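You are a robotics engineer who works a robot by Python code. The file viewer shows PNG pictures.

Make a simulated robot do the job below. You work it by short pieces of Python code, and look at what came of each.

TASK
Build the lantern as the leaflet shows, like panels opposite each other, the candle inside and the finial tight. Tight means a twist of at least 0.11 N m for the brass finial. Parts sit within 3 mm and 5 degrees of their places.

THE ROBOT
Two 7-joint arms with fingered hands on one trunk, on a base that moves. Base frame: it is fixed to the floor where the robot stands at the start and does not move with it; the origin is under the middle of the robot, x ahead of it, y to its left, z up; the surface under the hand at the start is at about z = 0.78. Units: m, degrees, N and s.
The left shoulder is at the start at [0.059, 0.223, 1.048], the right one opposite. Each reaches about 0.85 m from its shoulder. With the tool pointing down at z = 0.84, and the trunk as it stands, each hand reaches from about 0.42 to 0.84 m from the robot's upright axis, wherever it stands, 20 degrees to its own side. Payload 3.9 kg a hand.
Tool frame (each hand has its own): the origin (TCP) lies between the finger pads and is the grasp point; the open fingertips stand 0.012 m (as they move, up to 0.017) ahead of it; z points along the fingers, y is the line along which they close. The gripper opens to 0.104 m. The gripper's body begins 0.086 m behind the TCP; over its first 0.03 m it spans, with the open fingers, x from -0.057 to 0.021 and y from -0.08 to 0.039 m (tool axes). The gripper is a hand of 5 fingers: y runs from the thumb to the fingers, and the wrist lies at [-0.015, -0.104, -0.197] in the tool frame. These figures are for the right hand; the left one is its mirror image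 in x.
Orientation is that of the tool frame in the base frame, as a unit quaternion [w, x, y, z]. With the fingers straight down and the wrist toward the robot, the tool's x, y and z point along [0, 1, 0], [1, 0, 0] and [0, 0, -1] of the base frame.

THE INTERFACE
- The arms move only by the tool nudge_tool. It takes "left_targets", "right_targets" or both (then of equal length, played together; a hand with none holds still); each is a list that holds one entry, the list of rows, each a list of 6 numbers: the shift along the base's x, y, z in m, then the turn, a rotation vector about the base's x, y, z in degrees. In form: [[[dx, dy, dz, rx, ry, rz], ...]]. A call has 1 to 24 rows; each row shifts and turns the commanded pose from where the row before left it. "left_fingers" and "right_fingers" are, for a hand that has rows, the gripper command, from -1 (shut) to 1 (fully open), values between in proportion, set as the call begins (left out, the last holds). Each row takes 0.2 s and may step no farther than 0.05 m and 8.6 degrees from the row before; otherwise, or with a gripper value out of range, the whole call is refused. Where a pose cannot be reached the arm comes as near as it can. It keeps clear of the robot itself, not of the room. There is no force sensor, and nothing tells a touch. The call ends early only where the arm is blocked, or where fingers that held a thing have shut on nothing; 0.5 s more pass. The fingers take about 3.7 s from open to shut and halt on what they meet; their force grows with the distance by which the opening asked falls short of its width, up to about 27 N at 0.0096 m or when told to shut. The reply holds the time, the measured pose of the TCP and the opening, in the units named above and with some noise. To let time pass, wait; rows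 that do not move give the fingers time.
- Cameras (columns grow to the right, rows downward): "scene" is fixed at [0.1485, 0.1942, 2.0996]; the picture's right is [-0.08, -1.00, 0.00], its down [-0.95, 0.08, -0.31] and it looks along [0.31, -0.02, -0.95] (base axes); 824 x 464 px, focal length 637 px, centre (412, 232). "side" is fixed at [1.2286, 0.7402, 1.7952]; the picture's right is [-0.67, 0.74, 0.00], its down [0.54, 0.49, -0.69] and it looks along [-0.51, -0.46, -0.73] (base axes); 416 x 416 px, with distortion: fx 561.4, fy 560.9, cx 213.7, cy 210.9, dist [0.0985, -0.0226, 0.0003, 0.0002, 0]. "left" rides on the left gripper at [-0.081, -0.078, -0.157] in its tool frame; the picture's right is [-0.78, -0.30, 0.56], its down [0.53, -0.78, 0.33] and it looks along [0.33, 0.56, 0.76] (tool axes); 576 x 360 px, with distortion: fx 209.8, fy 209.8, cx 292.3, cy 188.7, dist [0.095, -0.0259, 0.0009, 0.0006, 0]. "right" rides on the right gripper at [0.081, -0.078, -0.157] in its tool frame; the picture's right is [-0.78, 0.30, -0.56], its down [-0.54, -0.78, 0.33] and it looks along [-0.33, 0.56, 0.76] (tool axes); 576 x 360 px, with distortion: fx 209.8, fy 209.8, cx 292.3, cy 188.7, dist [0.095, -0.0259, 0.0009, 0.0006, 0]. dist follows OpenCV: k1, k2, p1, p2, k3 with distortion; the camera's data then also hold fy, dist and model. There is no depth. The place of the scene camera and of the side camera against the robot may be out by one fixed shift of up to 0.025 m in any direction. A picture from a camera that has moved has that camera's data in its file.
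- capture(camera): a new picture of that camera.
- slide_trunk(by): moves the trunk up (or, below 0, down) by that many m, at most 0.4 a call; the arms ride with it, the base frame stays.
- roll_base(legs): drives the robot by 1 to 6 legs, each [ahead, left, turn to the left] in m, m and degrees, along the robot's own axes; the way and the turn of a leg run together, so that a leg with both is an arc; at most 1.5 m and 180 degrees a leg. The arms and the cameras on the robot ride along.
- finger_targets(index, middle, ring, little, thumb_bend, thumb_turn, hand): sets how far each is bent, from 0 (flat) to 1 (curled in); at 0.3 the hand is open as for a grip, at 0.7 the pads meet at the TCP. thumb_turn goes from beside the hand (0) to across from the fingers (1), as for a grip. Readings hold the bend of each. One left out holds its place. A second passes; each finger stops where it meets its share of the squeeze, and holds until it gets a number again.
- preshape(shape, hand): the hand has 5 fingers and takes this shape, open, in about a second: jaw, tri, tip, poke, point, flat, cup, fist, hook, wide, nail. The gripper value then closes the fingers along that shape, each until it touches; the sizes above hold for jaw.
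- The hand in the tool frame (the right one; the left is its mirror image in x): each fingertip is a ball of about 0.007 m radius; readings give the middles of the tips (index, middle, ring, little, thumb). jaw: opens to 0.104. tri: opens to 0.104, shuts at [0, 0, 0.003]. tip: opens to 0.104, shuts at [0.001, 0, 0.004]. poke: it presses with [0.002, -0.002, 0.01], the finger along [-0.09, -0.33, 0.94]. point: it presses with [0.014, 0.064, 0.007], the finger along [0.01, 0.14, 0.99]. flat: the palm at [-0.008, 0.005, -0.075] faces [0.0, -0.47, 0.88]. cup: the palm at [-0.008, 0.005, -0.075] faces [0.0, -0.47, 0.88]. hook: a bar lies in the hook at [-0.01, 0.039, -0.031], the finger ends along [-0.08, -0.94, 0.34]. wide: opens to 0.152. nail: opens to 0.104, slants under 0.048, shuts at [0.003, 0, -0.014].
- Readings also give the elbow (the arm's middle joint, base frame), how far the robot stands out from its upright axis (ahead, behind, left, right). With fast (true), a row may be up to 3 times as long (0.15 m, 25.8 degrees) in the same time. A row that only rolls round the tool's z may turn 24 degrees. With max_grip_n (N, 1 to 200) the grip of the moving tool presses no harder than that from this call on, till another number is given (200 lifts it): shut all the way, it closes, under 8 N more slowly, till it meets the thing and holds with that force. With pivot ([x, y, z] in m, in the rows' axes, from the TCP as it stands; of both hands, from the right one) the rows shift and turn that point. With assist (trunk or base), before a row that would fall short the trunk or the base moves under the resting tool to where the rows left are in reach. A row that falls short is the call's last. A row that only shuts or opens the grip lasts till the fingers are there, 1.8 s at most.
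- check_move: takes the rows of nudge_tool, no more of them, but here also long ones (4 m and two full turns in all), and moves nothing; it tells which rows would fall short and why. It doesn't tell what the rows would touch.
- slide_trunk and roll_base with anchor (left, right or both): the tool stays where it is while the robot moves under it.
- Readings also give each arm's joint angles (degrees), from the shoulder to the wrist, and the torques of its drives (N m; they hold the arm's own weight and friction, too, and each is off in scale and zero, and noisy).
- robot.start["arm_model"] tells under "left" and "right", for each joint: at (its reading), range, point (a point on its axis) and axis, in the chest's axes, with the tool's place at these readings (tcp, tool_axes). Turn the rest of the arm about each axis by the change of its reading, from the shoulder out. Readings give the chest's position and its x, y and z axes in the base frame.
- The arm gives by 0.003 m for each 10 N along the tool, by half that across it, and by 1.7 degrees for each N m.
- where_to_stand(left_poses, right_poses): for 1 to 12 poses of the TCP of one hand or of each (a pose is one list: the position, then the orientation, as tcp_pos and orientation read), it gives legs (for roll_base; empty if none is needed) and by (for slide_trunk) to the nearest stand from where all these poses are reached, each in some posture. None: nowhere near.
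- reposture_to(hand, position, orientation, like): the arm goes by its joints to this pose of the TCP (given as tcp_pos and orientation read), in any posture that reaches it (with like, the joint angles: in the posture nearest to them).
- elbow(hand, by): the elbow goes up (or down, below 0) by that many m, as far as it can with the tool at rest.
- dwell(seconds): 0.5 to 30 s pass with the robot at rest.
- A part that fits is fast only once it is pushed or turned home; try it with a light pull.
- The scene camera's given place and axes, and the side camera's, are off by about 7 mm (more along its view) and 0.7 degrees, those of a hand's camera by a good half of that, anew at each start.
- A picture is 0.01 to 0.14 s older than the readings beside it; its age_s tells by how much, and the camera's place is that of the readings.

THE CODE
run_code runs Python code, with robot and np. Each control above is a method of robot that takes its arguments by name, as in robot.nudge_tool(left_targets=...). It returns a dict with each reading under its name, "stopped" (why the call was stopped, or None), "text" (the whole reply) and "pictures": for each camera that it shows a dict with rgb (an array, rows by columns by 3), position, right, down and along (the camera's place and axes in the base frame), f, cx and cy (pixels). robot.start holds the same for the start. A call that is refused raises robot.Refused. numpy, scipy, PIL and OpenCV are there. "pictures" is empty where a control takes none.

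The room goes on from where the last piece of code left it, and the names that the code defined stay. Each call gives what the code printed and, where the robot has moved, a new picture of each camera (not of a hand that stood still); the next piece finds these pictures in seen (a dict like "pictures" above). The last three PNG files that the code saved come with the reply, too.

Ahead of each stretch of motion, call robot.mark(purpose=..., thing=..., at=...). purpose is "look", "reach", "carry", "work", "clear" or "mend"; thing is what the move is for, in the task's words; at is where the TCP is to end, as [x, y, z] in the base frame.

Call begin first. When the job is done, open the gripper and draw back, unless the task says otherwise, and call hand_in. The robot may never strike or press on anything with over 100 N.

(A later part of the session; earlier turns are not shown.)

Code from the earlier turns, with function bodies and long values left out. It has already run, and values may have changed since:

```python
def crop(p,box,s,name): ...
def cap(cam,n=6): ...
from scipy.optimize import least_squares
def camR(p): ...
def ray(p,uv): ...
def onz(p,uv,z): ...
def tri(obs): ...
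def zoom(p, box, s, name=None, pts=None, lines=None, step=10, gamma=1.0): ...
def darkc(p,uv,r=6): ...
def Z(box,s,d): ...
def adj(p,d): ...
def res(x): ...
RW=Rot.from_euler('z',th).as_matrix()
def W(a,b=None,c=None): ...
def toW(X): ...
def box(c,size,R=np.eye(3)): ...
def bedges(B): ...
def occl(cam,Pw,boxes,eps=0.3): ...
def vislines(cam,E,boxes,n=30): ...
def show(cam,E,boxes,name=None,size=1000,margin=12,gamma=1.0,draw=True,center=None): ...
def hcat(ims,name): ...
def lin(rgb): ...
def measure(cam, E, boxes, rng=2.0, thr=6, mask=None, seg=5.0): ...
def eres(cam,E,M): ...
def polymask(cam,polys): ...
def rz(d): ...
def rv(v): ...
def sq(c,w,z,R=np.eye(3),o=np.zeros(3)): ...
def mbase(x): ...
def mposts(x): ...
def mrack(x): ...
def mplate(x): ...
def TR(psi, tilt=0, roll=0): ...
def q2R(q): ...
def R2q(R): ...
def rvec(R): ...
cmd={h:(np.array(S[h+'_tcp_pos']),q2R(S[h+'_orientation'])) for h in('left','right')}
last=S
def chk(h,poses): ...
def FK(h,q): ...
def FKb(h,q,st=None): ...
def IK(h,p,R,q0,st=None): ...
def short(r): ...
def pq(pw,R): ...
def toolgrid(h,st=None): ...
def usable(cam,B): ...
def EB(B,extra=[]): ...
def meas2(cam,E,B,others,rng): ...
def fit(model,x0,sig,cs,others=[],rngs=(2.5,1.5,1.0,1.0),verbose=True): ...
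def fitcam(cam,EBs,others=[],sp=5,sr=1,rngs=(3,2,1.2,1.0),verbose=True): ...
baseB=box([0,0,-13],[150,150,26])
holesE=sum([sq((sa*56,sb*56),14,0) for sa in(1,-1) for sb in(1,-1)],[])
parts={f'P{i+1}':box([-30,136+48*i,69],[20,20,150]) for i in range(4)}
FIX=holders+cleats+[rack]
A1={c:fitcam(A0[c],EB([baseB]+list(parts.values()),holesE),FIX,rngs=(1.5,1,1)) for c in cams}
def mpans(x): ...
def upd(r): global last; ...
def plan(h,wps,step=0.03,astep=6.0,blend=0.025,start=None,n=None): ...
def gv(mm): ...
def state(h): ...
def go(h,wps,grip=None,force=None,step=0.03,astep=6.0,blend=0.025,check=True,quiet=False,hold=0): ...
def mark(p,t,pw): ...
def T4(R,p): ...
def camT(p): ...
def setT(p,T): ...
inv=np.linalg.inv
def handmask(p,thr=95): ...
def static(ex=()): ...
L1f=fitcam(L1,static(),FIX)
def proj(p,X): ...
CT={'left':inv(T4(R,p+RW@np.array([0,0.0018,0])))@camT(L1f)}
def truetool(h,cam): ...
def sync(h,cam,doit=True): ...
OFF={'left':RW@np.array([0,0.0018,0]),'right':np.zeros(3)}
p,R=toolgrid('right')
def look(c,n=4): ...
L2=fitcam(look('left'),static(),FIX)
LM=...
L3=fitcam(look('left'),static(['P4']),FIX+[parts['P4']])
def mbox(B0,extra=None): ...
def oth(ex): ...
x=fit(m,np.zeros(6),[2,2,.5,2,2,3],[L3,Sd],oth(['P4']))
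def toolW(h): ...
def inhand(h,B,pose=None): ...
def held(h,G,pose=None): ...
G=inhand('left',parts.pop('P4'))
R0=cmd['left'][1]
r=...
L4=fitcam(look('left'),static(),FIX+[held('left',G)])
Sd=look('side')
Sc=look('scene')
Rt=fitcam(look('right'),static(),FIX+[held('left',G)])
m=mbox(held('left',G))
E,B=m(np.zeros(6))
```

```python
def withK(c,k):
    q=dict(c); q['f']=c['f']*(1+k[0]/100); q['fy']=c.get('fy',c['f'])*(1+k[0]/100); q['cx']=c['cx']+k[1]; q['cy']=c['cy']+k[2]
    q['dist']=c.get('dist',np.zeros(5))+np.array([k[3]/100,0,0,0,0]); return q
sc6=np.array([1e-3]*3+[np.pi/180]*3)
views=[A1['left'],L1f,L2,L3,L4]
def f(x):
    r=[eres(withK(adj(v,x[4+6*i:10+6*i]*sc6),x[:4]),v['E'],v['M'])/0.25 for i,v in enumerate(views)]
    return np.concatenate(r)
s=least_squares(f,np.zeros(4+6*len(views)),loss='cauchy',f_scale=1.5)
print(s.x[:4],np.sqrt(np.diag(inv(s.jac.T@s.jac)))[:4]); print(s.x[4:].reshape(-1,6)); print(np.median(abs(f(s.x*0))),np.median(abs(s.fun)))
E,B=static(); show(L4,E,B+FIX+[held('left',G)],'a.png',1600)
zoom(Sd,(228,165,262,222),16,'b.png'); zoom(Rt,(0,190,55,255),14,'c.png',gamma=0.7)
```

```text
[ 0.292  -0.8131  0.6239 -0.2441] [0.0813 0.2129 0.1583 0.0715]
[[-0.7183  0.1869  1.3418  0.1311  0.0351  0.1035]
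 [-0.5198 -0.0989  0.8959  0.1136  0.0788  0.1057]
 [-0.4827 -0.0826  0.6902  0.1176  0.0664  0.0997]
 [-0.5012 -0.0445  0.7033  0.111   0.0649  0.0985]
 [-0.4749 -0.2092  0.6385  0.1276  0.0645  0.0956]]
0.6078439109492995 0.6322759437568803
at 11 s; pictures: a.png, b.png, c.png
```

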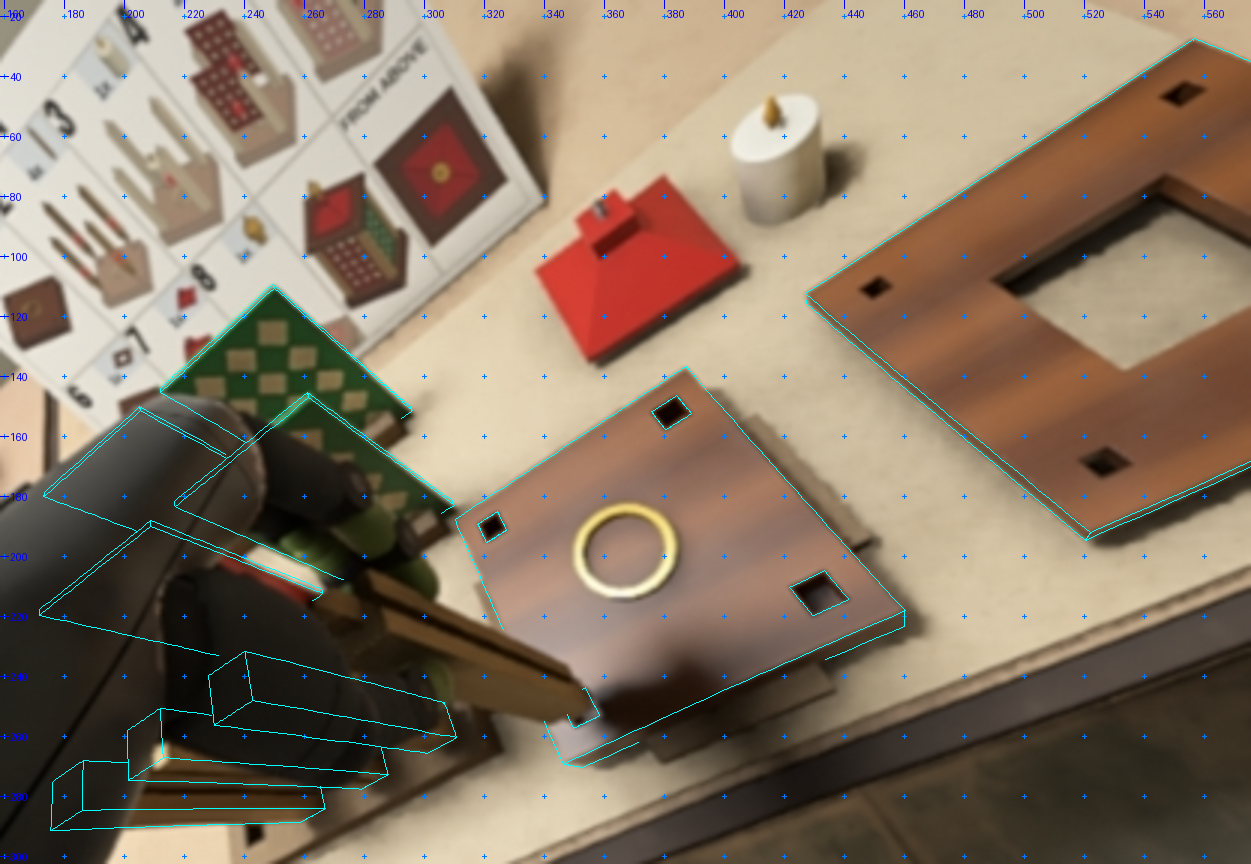

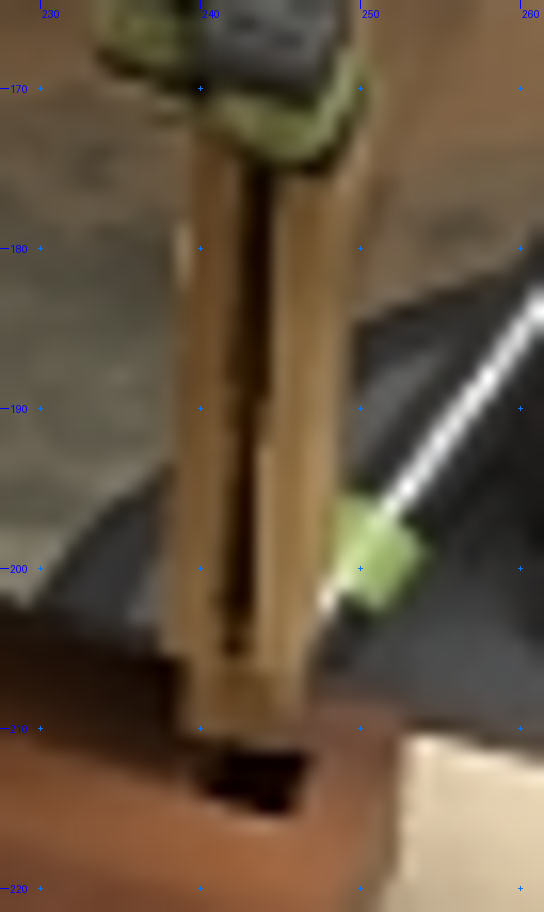

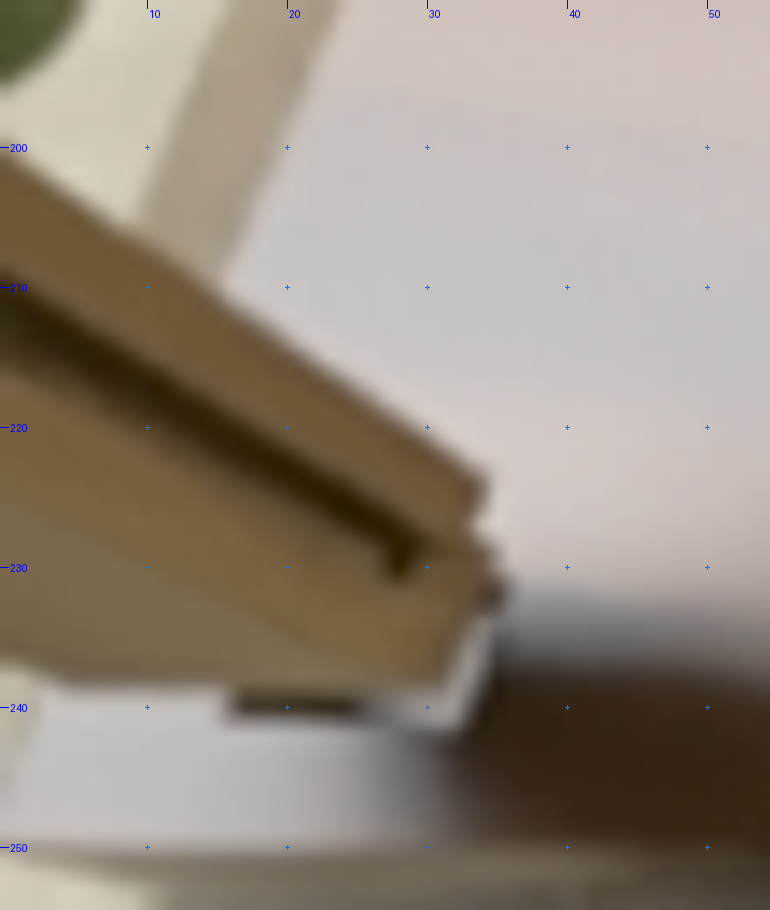

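```python
parts['plate']=box([0,-209.7,-8],[150,150,8],rz(-0.08))
def plateE(B):
    c,h,R=B; return sq((0,0),60,4,R,c)+sum([sq((sa*56,sb*56),9,4,R,c) for sa in(1,-1) for sb in(1,-1)],[])
def static(ex=()):
    return EB([baseB]+[v for k,v in parts.items() if k not in ex],holesE+(plateE(parts['plate']) if 'plate' in parts and 'plate' not in ex else []))
def handboxes(h,pose=None):
    p,R=pose or cmd[h]; p,R=toW(p),RW.T@R; s=1 if h=='right' else -1; tips=np.array(last[h+'_fingertips'])*1000
    B=[]
    def add(c,size,Rl=np.eye(3)): B.append(box(p+R@np.array(c,float),size,R@Rl))
    def capb(a,b,w):
        a=np.array(a,float);b=np.array(b,float);d=b-a;L=np.linalg.norm(d);z=d/L;x=np.array([1.,0,0]);x=x-z*(x@z);x/=np.linalg.norm(x); add((a+b)/2,[w,w,L+w*0.9],np.array([x,np.cross(z,x),z]).T)
    add([-18*s,-20,-102],[84,135,40],rv([30,0,0]))
    capb([-15*s,-80,-160],[-15*s,-130,-210],90)
    add([81*s,-78,-168],[36,36,20])
    for i,kx in enumerate((12,-9,-29,-47)):
        k=np.array([kx*s,27,-72.]); t=tips[i]; m=(k+t)/2; d=t-k; L=np.linalg.norm(d); n=np.array([0,d[2],-d[1]])/L; m=m+n*np.sqrt(max(0,44**2-(L/2)**2))*0.9
        capb(k,m,22);capb(m,t,18)
    k=np.array([0,-33,-85.]); t=tips[4]; m=(k+t)/2+[0,-6,0]; capb(k,m,32); capb(m,t,20)
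    return B
HB=handboxes('left')
L4=fitcam(look('left'),static(),FIX+[held('left',G)],sp=1,sr=0.12); sync('left',L4)
Rt=fitcam(look('right'),static(),FIX+[held('left',G)]+HB,sp=1,sr=0.1)
Sd=fitcam(look('side'),static(),FIX+[held('left',G)]+HB,sp=.1,sr=0.1)
_m2=meas2
def meas2(cam,E,B,others,rng):
    return _m2(cam,E,B,others+cam.get('occ',[]),rng)
Rt['occ']=HB;Sd['occ']=HB
def mpost(B0,tw=13,tl=16):
    c,h,R=B0; foot=c-R[:,2]*75
    def m(x):
        Q=rv(x[3:6])@R; f=foot+x[:3]; w=x[6] if len(x)>6 else 19.7; t=x[7] if len(x)>7 else tw; l=x[8] if len(x)>8 else tl
        return EB([box(f+Q[:,2]*75,[w,w,150],Q),box(f-Q[:,2]*l/2,[t,t,l],Q)])
    return m
def rep(B,name=''):
    c,h,R=B; print(name,'foot',np.round(c-R[:,2]*h[2],2),'top',np.round(c+R[:,2]*h[2],2),'rot',np.round(rvec(R),2))
rep(held('left',G),'pred')
m=mpost(held('left',G))
for cs in([L4,Sd,Rt],[L4,Sd],[Sd,Rt]):
    x=fit(m,[0,0,0,0,0,0,19.7,13,16],[2,2,1,1.5,1.5,3,.5,1,3],cs,oth([])); rep(m(x)[1][0])
x=fit(m,[0,0,0,0,0,0,19.7,13,16],[2,2,1,1.5,1.5,3,.5,1,3],[L4,Sd,Rt],oth([]))
E,B=m(x);hcat([show(c,E+holesE,B,size=800,margin=8,gamma=0.7,center=np.array(E).reshape(-1,3)) for c in(L4,Sd,Rt)],'a.png')
```

```text
cam [-1.04 -0.58 -0.81  0.1  -0.33  0.07] sd [0.39 0.27 0.39 0.04 0.08 0.02] 259 med 0.11
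true [-55.7  54.6 154.7] true-cmd [0.5 0.  0.9] [-0.01  0.26 -0.03] true-read [-0.4  1.7 -0.4] [-0.04 -0.34  0.07]
cam [ 0.12 -0.12 -0.35 -0.03 -0.    0.07] sd [0.52 0.53 0.3  0.06 0.06 0.03] 178 med 0.116
cam [ 0.01  0.02  0.01 -0.01 -0.   -0.01] sd [0.1  0.1  0.1  0.01 0.01 0.02] 263 med 0.125
pred foot [-54.31  52.62  30.8 ] top [-55.43  54.34 180.79] rot [-0.66 -0.43  0.16]
fit [-1.11  1.01  0.44  0.91  0.01  0.8  19.25 14.04 17.57] sd [0.17 0.22 0.66 0.23 0.23 0.69 0.11 0.78 1.41] n [25, 13, 18] rms [0.17, 0.35, 0.14]
 foot [-55.42  53.63  31.24] top [-56.52  52.94 181.24] rot [ 0.26 -0.42  0.96]
fit [-1.28  0.6   0.4  -0.09  0.9   1.21 19.47 13.8  18.03] sd [0.3  0.25 0.7  0.48 0.54 1.06 0.17 0.97 1.52] n [24, 14] rms [0.11, 0.27]
 foot [-55.59  53.22  31.2 ] top [-54.38  55.17 181.19] rot [-0.74  0.47  1.38]
fit [-1.01  1.18  0.75  0.85 -0.11 -0.39 19.41 14.4  17.61] sd [0.18 0.27 0.81 0.56 0.5  1.24 0.23 0.94 1.51] n [13, 18] rms [0.32, 0.09]
 foot [-55.32  53.8   31.56] top [-56.74  53.31 181.55] rot [ 0.19 -0.54 -0.24]
fit [-1.11  1.01  0.44  0.91  0.01  0.8  19.25 14.04 17.57] sd [0.17 0.22 0.66 0.23 0.23 0.69 0.11 0.78 1.41] n [25, 13, 18] rms [0.17, 0.35, 0.14]
at 11 s; pictures: a.png
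```

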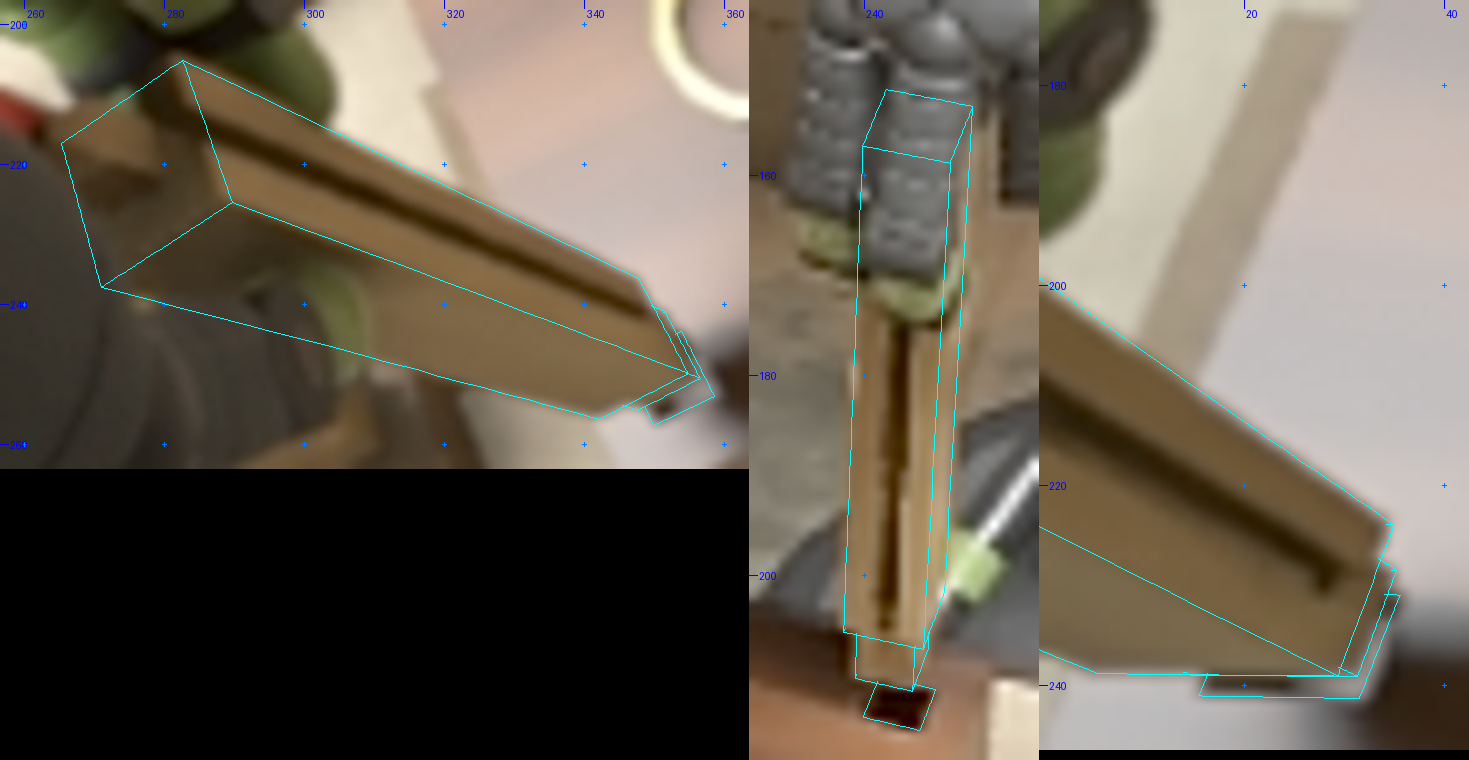

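```python
def place_pose(h,G,foot,Q=np.eye(3)):
    # tool pose (W mm, base rot) putting the held box's bottom centre at foot with orientation Q
    R=Q@G[2].T; c=np.array(foot,float)+Q[:,2]*G[1][2]; return c-R@G[0],RW@R
def jac(h,st):
    q=np.array(st[h+'_joint angles']); p,R,_=FKb(h,q,st); J=[]
    for i in range(7):
        d=np.zeros(7);d[i]=0.01; p2,R2,_=FKb(h,q+d,st); J.append(np.concatenate([(p2-p),np.radians(rvec(R2@R.T))])/np.radians(0.01))
    return np.array(J)
def force(h,ref,dz=-0.13):
    J=jac(h,last); dt=np.array(last[h+'_joint torques'])-np.array(ref[h+'_joint torques'])
    Jv=J[:,:3]+np.cross(J[:,3:],[0,0,dz]); w=1/np.array([1,1,.5,.5,.08,.08,.04])
    F=np.linalg.lstsq(np.vstack([Jv*w[:,None],np.eye(3)/20]),np.concatenate([-dt*w,np.zeros(3)]),rcond=None)[0]
    print('  F on hand (W)',np.round(RW.T@F,1),'dtau',np.round(dt,2)); return RW.T@F
def see_post(h='left',use=('left','side','right'),sig=[1.5,1.5,1,.7,.7,1],pic=True,dosync=True):
    global G,CV
    Bh=held(h,G)
    L=fitcam(look(h),static(),FIX+[Bh],sp=1,sr=0.1,verbose=False); sync(h,L,dosync); pose=truetool(h,L)
    HB=handboxes(h,pose); cs=[L]
    for c in use:
        if c==h: continue
        q=look(c); q['occ']=HB
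        if c in CT: q=fitcam(q,static(),FIX+[Bh],sp=1,sr=0.1,verbose=False)
        cs.append(q)
    Bh=held(h,G,pose); rep(Bh,'pred'); m=mpost(Bh,13.6,17.5)
    x=fit(m,[0,0,0,0,0,0,19.5],list(sig)+[.3],cs,oth([])); E,B=m(x); rep(B[0],'seen')
    Bs=(B[0][0],G[1],B[0][2]); CV=cs
    if pic: hcat([show(c,E+holesE,B+[baseB],size=700,margin=10,gamma=0.7,center=np.array(E).reshape(-1,3)) for c in cs],'a.png')
    return Bs,pose
G=inhand('left',(B[0][0],G[1],B[0][2]))
r=go('left',[place_pose('left',G,(-56,56,21),rz(0.4))],step=0.01)
Bs,pose=see_post()
```

```text
left t 11.5 W [-54.5  56.4 145.6] err [ 0.8 -1.1  1.1] [ 0.3  -0.09 -0.08] gap 0.015 
  q [117.6, 41.2, -89.3, 114.9, 70.1, -99.2, 93.6] tau [12.88, -1.57, 5.78, -1.3, -0.8, 0.05, 0.06]
true [-55.   58.2 144.7] true-cmd [0.4 0.7 0.3] [ 0.28 -0.42  0.05] true-read [-0.4  1.8 -0.9] [-0.03 -0.33  0.12]
pred foot [-54.71  57.27  21.26] top [-55.81  56.55 171.25] rot [ 0.28 -0.42  0.45]
fit [-0.06 -0.13  0.17 -0.09  0.02  0.49 19.23] sd [0.15 0.21 0.67 0.26 0.28 0.63 0.11] n [25, 15, 16] rms [0.1, 0.22, 0.16]
seen foot [-54.77  57.14  21.43] top [-55.82  56.65 171.43] rot [ 0.18 -0.4   0.94]
at 12 s; pictures: scene, left, side, a.png
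```

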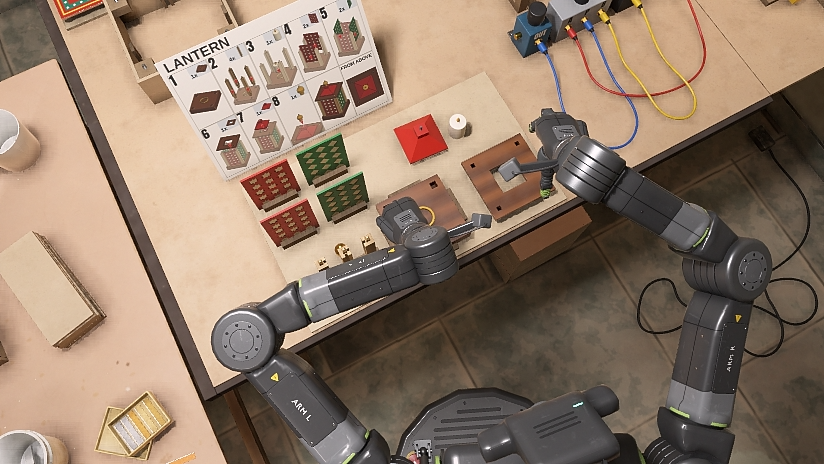

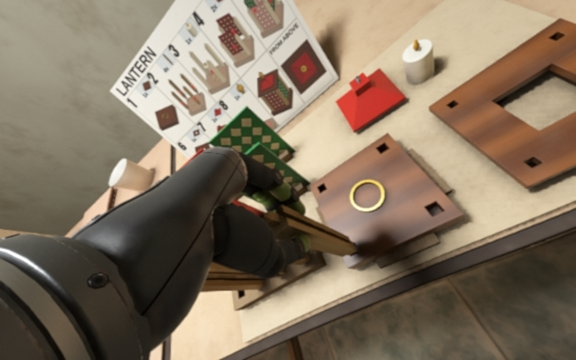

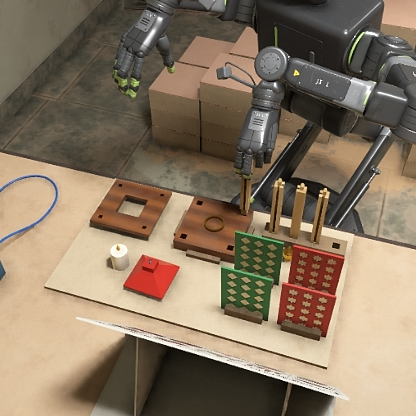

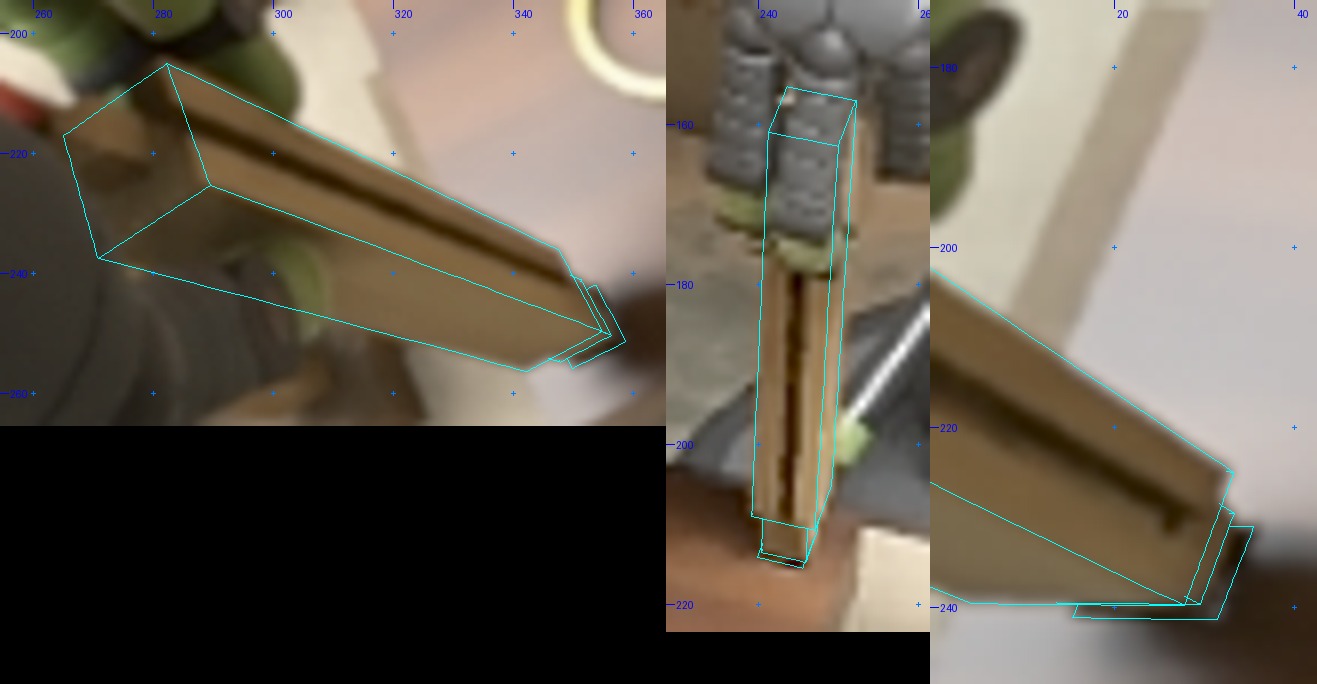

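```python
def shift(h,d,rot=None,**kw):
    R=cmd[h][1] if rot is None else RW@rv(rot)@RW.T@cmd[h][1]
    return go(h,[(toW(cmd[h][0])+np.array(d,float),R)],**kw)
G=inhand('left',Bs)
shift('left',(-1.2,-1.1,-2.4))
Bs,pose=see_post(); ref=dict(last)
```

```text
left t 12.1 W [-56.5  56.2 144.4] err [-0.3 -0.9  2.1] [ 0.03  0.33 -0.12] gap 0.015 
  q [117.5, 41.0, -89.3, 115.2, 70.1, -99.2, 94.1] tau [13.07, -1.41, 5.79, -1.45, -0.76, -0.08, 0.03]
true [-56.6  57.2 143.3] true-cmd [-0.4  0.1  1. ] [-0.03  0.03  0.01] true-read [-0.1  1.  -1.1] [-0.05 -0.3   0.13]
pred foot [-56.43  56.07  20.01] top [-57.4   55.64 170.  ] rot [ 0.16 -0.37  0.94]
fit [-0.34 -0.24  0.42 -0.19  0.25 -0.07 19.25] sd [0.15 0.2  0.6  0.27 0.29 0.61 0.11] n [25, 13, 16] rms [0.15, 0.23, 0.12]
seen foot [-56.77  55.83  20.43] top [-57.09  55.9  170.43] rot [-0.03 -0.12  0.87]
at 12 s; pictures: scene, side, a.png
```

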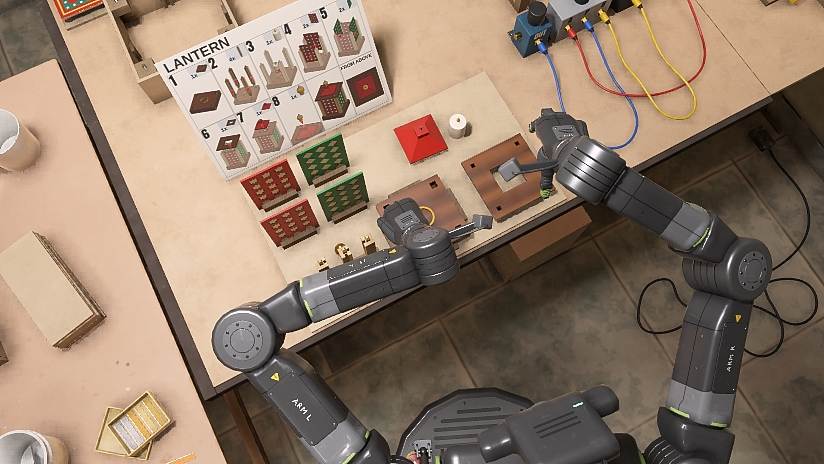

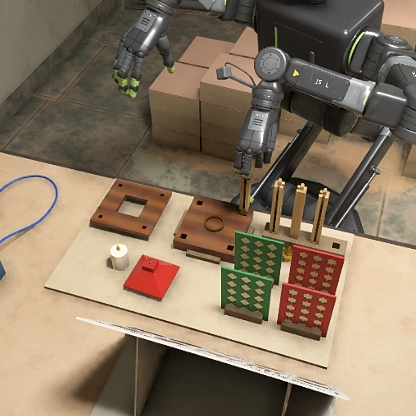

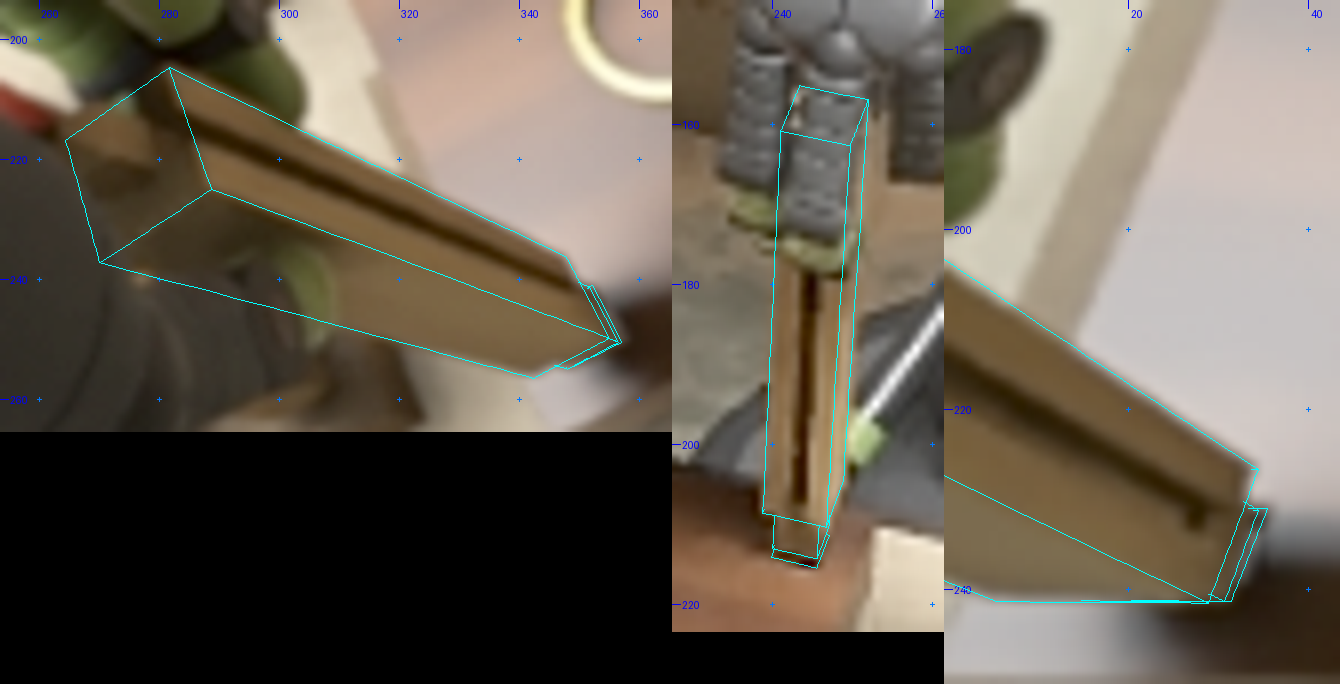

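```python
shift('left',(0.5,0.05,-7),step=0.004)
force('left',ref)
Bs,pose=see_post(dosync=False)
```

```text
left t 13.1 W [-56.   56.4 135.9] err [ 0.1 -0.8 -0.4] [-0.1   0.34 -0.13] gap 0.0146 
  q [116.5, 41.3, -89.7, 115.7, 69.1, -98.6, 94.5] tau [13.29, -0.68, 5.98, -1.39, -0.74, -0.01, 0.02]
  F on hand (W) [ 0.2  0.1 -0.5] dtau [ 0.22  0.73  0.19  0.06  0.02  0.07 -0.01]
true [-55.7  58.  134.8] true-cmd [ 0.3  0.8 -1.5] [-0.01 -0.   -0.02] true-read [ 0.2  1.6 -1.1] [ 0.09 -0.34  0.11]
pred foot [-55.58  56.9   11.54] top [-56.56  56.5  161.54] rot [ 0.15 -0.38  0.92]
fit [-0.16 -0.75 -0.44 -0.51  0.23 -0.13 19.32] sd [0.17 0.21 0.64 0.17 0.16 0.6  0.1 ] n [28, 11, 13] rms [0.11, 0.27, 0.19]
seen foot [-55.74  56.15  11.1 ] top [-56.13  57.09 161.1 ] rot [-0.36 -0.15  0.79]
at 13 s; pictures: scene, left, side, a.png
```

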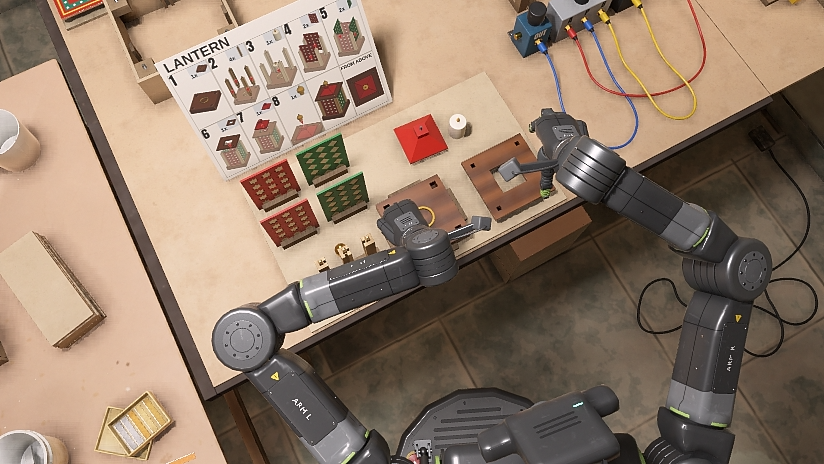

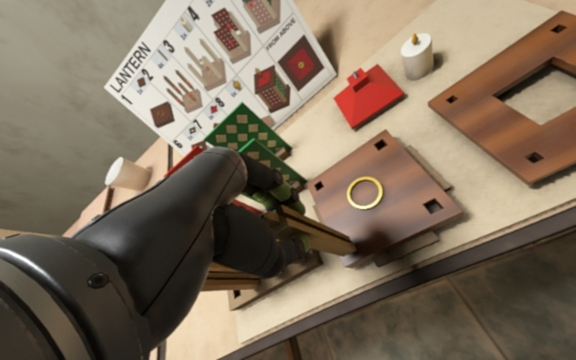

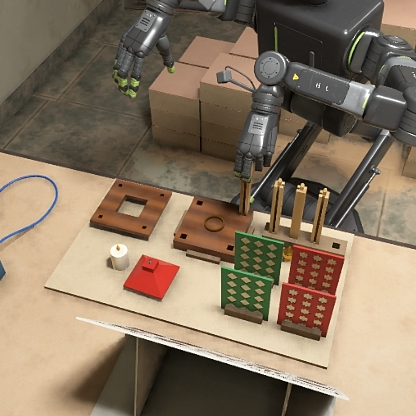

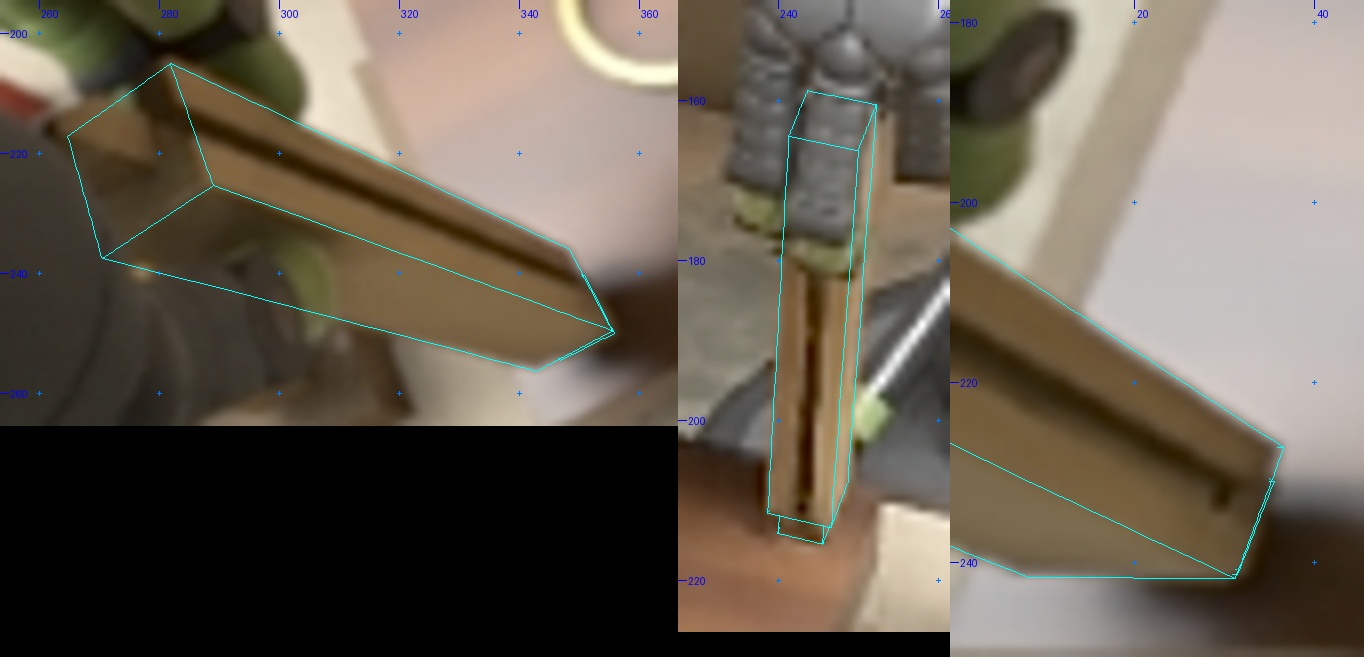

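```python
mark('work','post',(-56,56,123))
shift('left',(-0.1,-0.6,-15.5),step=0.005,force=25)
force('left',ref); print(last['left_fingertips'])
Bs,pose=see_post(dosync=False,sig=[1.5,1.5,3,1,1,1])
```

```text
left t 14.7 W [-55.3  55.6 122.2] err [ 0.9 -1.   1.4] [-0.08  0.08 -0.23] gap 0.0125 
  q [115.0, 41.3, -90.4, 116.5, 67.3, -98.0, 95.6] tau [10.85, -0.59, 4.47, -0.84, -0.29, 0.0, -0.07]
  F on hand (W) [0.1 0.  4.2] dtau [-2.22  0.82 -1.32  0.61  0.47  0.08 -0.1 ]
[[-0.0084, 0.0131, 0.0047], [0.005, 0.0142, 0.0038], [0.0259, -0.0037, -0.0656], [0.0356, -0.0058, -0.0715], [0.0, -0.0146, 0.0039]]
true [-56.4  56.5 122.1] true-cmd [-0.2 -0.1  1.3] [-0.05 -0.1   0.02] true-read [-1.   0.9 -0.1] [ 0.03 -0.19  0.25]
pred foot [-56.    55.32  -1.22] top [-57.24  55.03 148.78] rot [ 0.11 -0.47  0.97]
fit [ 0.58  0.95  0.69  0.31 -0.13 -2.7  19.4 ] sd [0.36 0.41 1.62 0.37 0.38 0.74 0.1 ] n [23, 10, 11] rms [0.07, 0.17, 0.13]
seen foot [-55.42  56.27  -0.53] top [-57.03  55.25 149.46] rot [ 0.4  -0.61 -1.74]
at 15 s; pictures: scene, left, side, a.png
```

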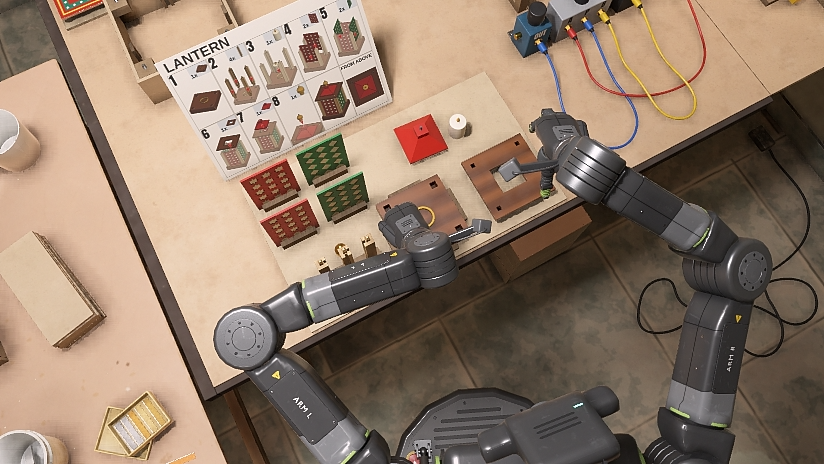

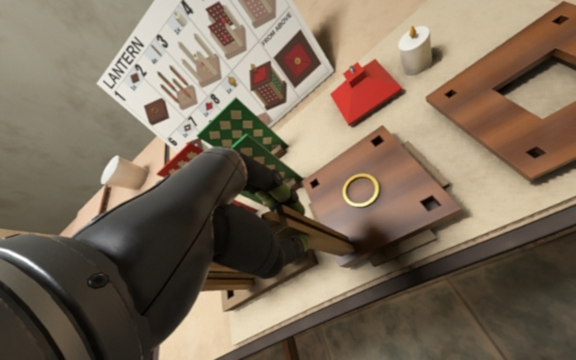

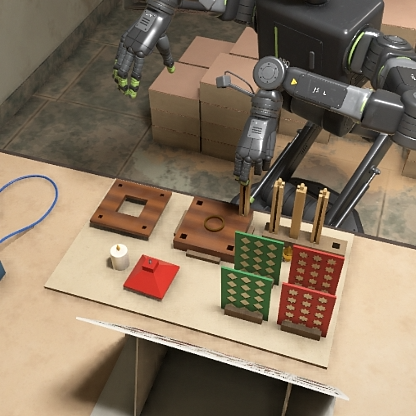

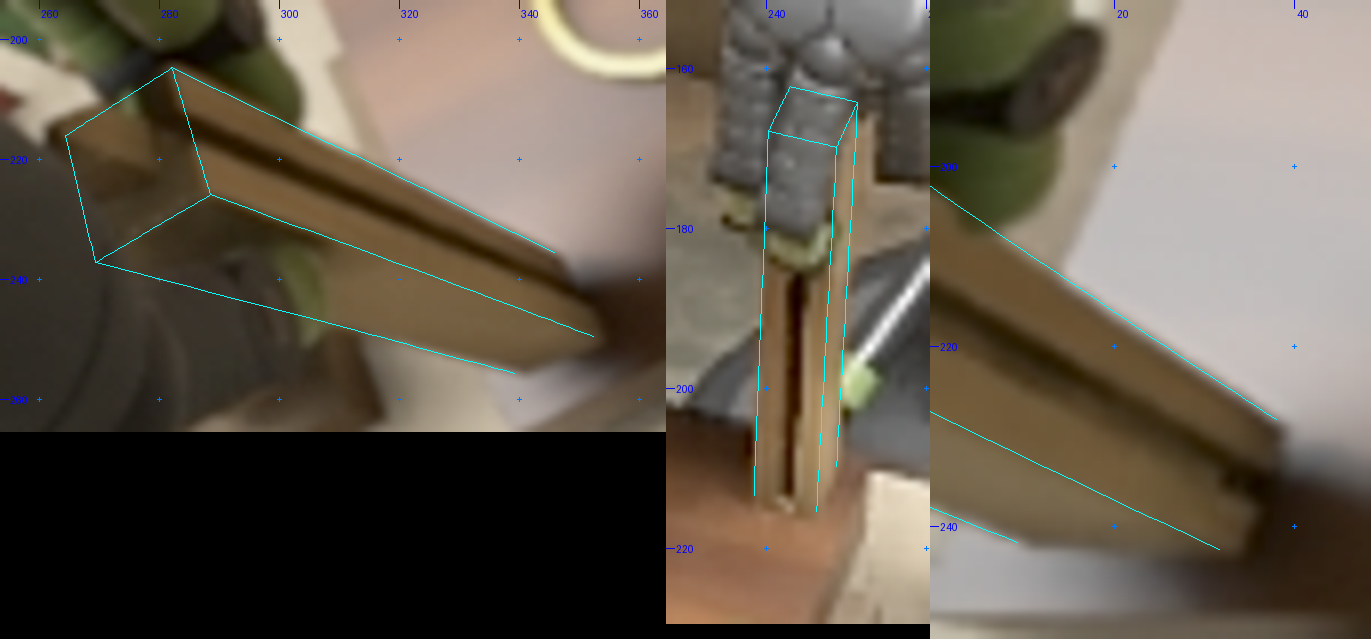

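```python
shift('left',(0,0,-4.5),step=0.003)
force('left',ref); print(last['left_fingertips'])
Bs,pose=see_post(dosync=False,sig=[1.5,1.5,3,1,1,1],pic=False); CVa=CV
shift('left',(0,0,10),step=0.004)
force('left',ref); print(last['left_fingertips'])
Bs,pose=see_post(dosync=False,sig=[1.5,1.5,3,1,1,1],pic=False); CVb=CV
cen=[[-75,30,-26],[-30,80,40],[-75,80,-26],[-30,30,40]]
hcat([show(c,[],[],size=600,center=cen) for c in CVa],'a.png');hcat([show(c,[],[],size=600,center=cen) for c in CVb],'b.png')
for cs in(CVa,CVb): fit(mbox(baseB,[(p+[0,0,13],q+[0,0,13]) for p,q in holesE]),np.zeros(6),[2]*6,cs[1:],FIX+list(parts.values())+[Bs])
```

```text
left t 15.5 W [-55.2  55.8 121.7] err [ 0.9 -0.8  5.4] [-0.08  0.08  0.12] gap 0.0122 
  q [114.8, 41.3, -90.3, 116.3, 67.3, -97.9, 95.6] tau [7.82, -1.45, 2.33, -0.9, 0.32, 0.08, -0.08]
  F on hand (W) [-0.2  0.4 10.9] dtau [-5.25 -0.04 -3.46  0.55  1.08  0.16 -0.11]
[[-0.0095, 0.0129, 0.0039], [0.0067, 0.0139, 0.0042], [0.0259, -0.0037, -0.0656], [0.0356, -0.0058, -0.0715], [0.0, -0.0146, 0.0039]]
true [-56.4  56.9 121.7] true-cmd [-0.2  0.3  5.4] [-0.12 -0.03  0.16] true-read [-1.1  1.1 -0. ] [-0.04 -0.11  0.04]
pred foot [-56.16  55.51  -1.61] top [-57.21  55.4  148.38] rot [ 0.04 -0.4   1.11]
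fit [ 0.84  0.83  0.86  0.42 -0.25 -2.97 19.39] sd [0.36 0.42 1.73 0.39 0.4  0.75 0.1 ] n [23, 9, 11] rms [0.06, 0.19, 0.12]
seen foot [-55.32  56.34  -0.76] top [-57.06  55.2  149.23] rot [ 0.45 -0.66 -1.86]
left t 16.6 W [-56.7  54.1 125.4] err [-0.5 -2.6 -0.9] [ 0.19  0.52 -0.13] gap 0.0121 
  q [115.2, 41.2, -89.9, 116.0, 68.1, -98.5, 95.1] tau [13.72, -1.48, 6.18, -1.36, -0.67, -0.04, 0.08]
  F on hand (W) [ 0.7  0.1 -1.3] dtau [ 0.65 -0.07  0.39  0.09  0.09  0.04  0.05]
[[-0.0095, 0.0129, 0.0039], [0.0067, 0.013, 0.0037], [0.0259, -0.0037, -0.0656], [0.0356, -0.0058, -0.0715], [-0.0006, -0.0163, 0.0028]]
true [-56.4  56.6 125. ] true-cmd [-0.2  0.  -1.3] [0.16 0.27 0.1 ] true-read [ 0.3  2.6 -0.4] [-0.03 -0.26  0.23]
pred foot [-56.83  55.88   1.75] top [-57.09  55.04 151.75] rot [ 0.32 -0.1   1.04]
fit [ 1.03 -0.08 -0.81  0.08 -0.28 -2.22 19.34] sd [0.18 0.22 0.62 0.17 0.16 0.71 0.11] n [27, 11, 15] rms [0.07, 0.18, 0.19]
seen foot [-55.79  55.8    0.94] top [-56.82  54.77 150.93] rot [ 0.4  -0.39 -1.18]
fit [ 0.17 -0.11 -0.66 -0.44 -0.58 -0.23] sd [0.11 0.08 0.21 0.23 0.19 0.07] n [47, 64] rms [0.27, 0.2]
fit [ 0.15 -0.12 -0.8  -0.53 -0.62 -0.27] sd [0.11 0.08 0.22 0.22 0.2  0.07] n [48, 64] rms [0.28, 0.2]
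at 17 s; pictures: scene, left, side, a.png, b.png
```

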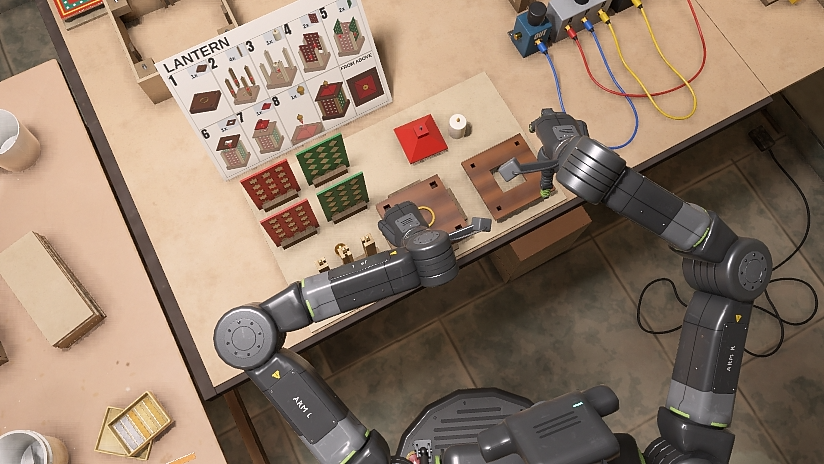

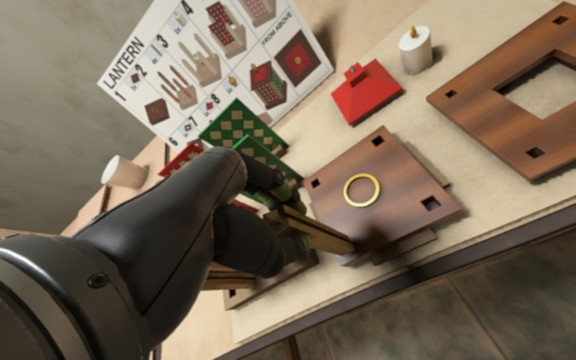

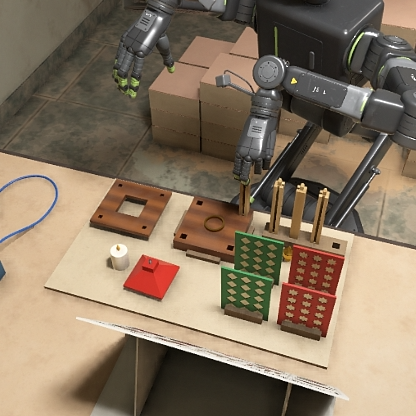

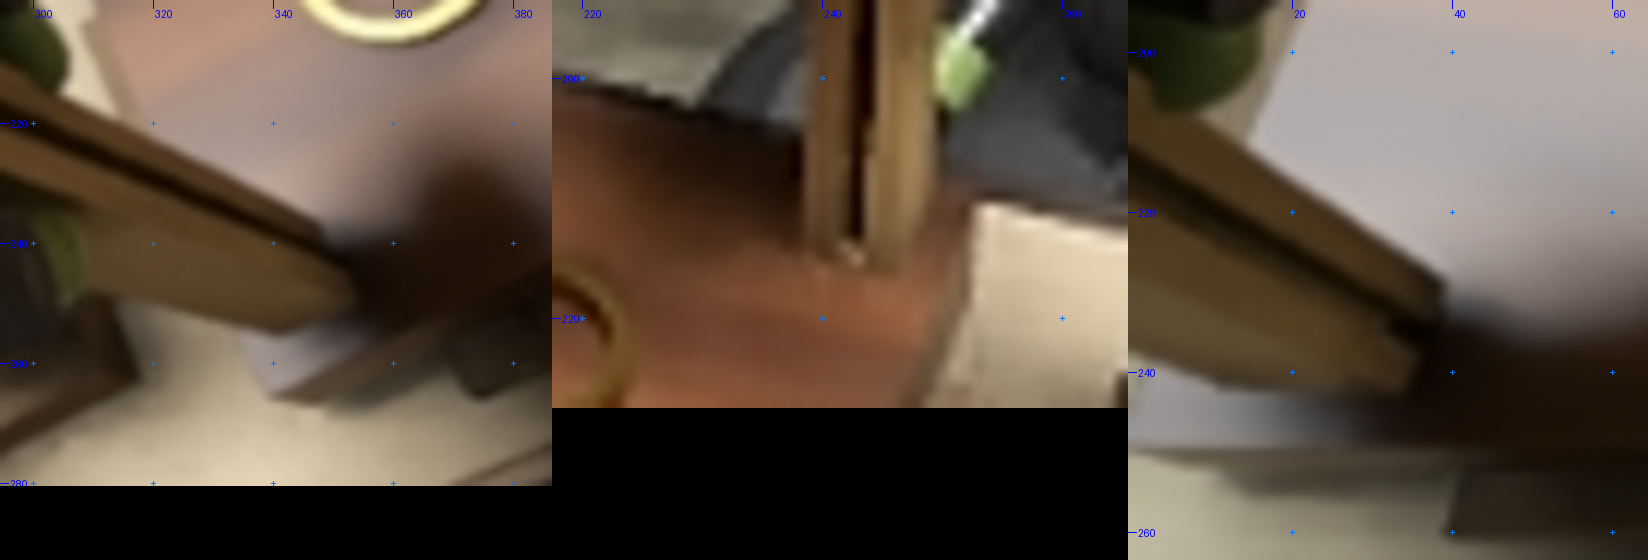

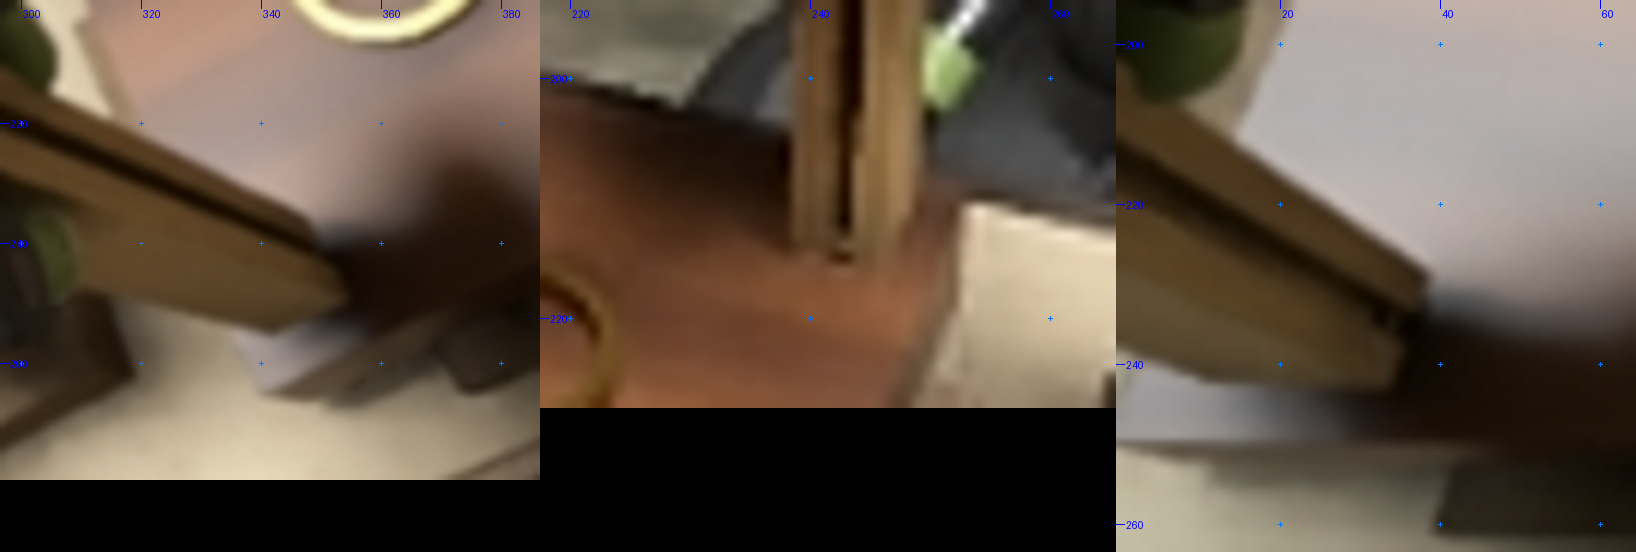

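```python
shift('left',(0.4,0.4,-17),step=0.005)
force('left',ref); print(last['left_fingertips'])
Bs,pose=see_post(dosync=False,sig=[1.5,1.5,3,1,1,1],pic=False); CVc=CV
hcat([zoom(c,(250,190,365,265),5,gamma=0.6) for c in(L3,CVa[0],CVc[0])],'a.png')
hcat([show(c,[],[],size=600,center=cen) for c in CVc],'b.png')
```

```text
left t 18.1 W [-57.1  55.8 113. ] err [-1.3 -1.2  3.7] [-0.04  0.24  0.12] gap 0.0132 
  q [114.6, 41.4, -91.6, 116.8, 66.6, -97.0, 96.4] tau [10.14, -0.92, 3.67, -1.07, -0.07, 0.08, -0.1]
  F on hand (W) [0.1 0.1 6.4] dtau [-2.93  0.49 -2.12  0.38  0.69  0.16 -0.13]
[[-0.0081, 0.0135, 0.0034], [0.0067, 0.013, 0.0037], [0.0259, -0.0037, -0.0656], [0.0356, -0.0058, -0.0715], [-0.002, -0.0147, 0.003]]
true [-56.2  56.2 112.2] true-cmd [-0.5 -0.8  2.9] [-0.07  0.08  0.11] true-read [ 0.9  0.4 -0.8] [-0.03 -0.16 -0.01]
pred foot [-56.28  54.95 -11.08] top [-57.03  54.71 138.92] rot [ 0.09 -0.29  1.05]
fit [ 0.85  0.97  0.05  0.3  -0.26 -0.91 19.39] sd [0.51 0.55 3.   0.5  0.53 0.73 0.11] n [21, 7, 7] rms [0.07, 0.21, 0.16]
seen foot [-55.44  55.93 -11.03] top [-56.86  54.92 138.96] rot [ 0.38 -0.55  0.14]
at 18 s; pictures: scene, left, side, a.png, b.png
```

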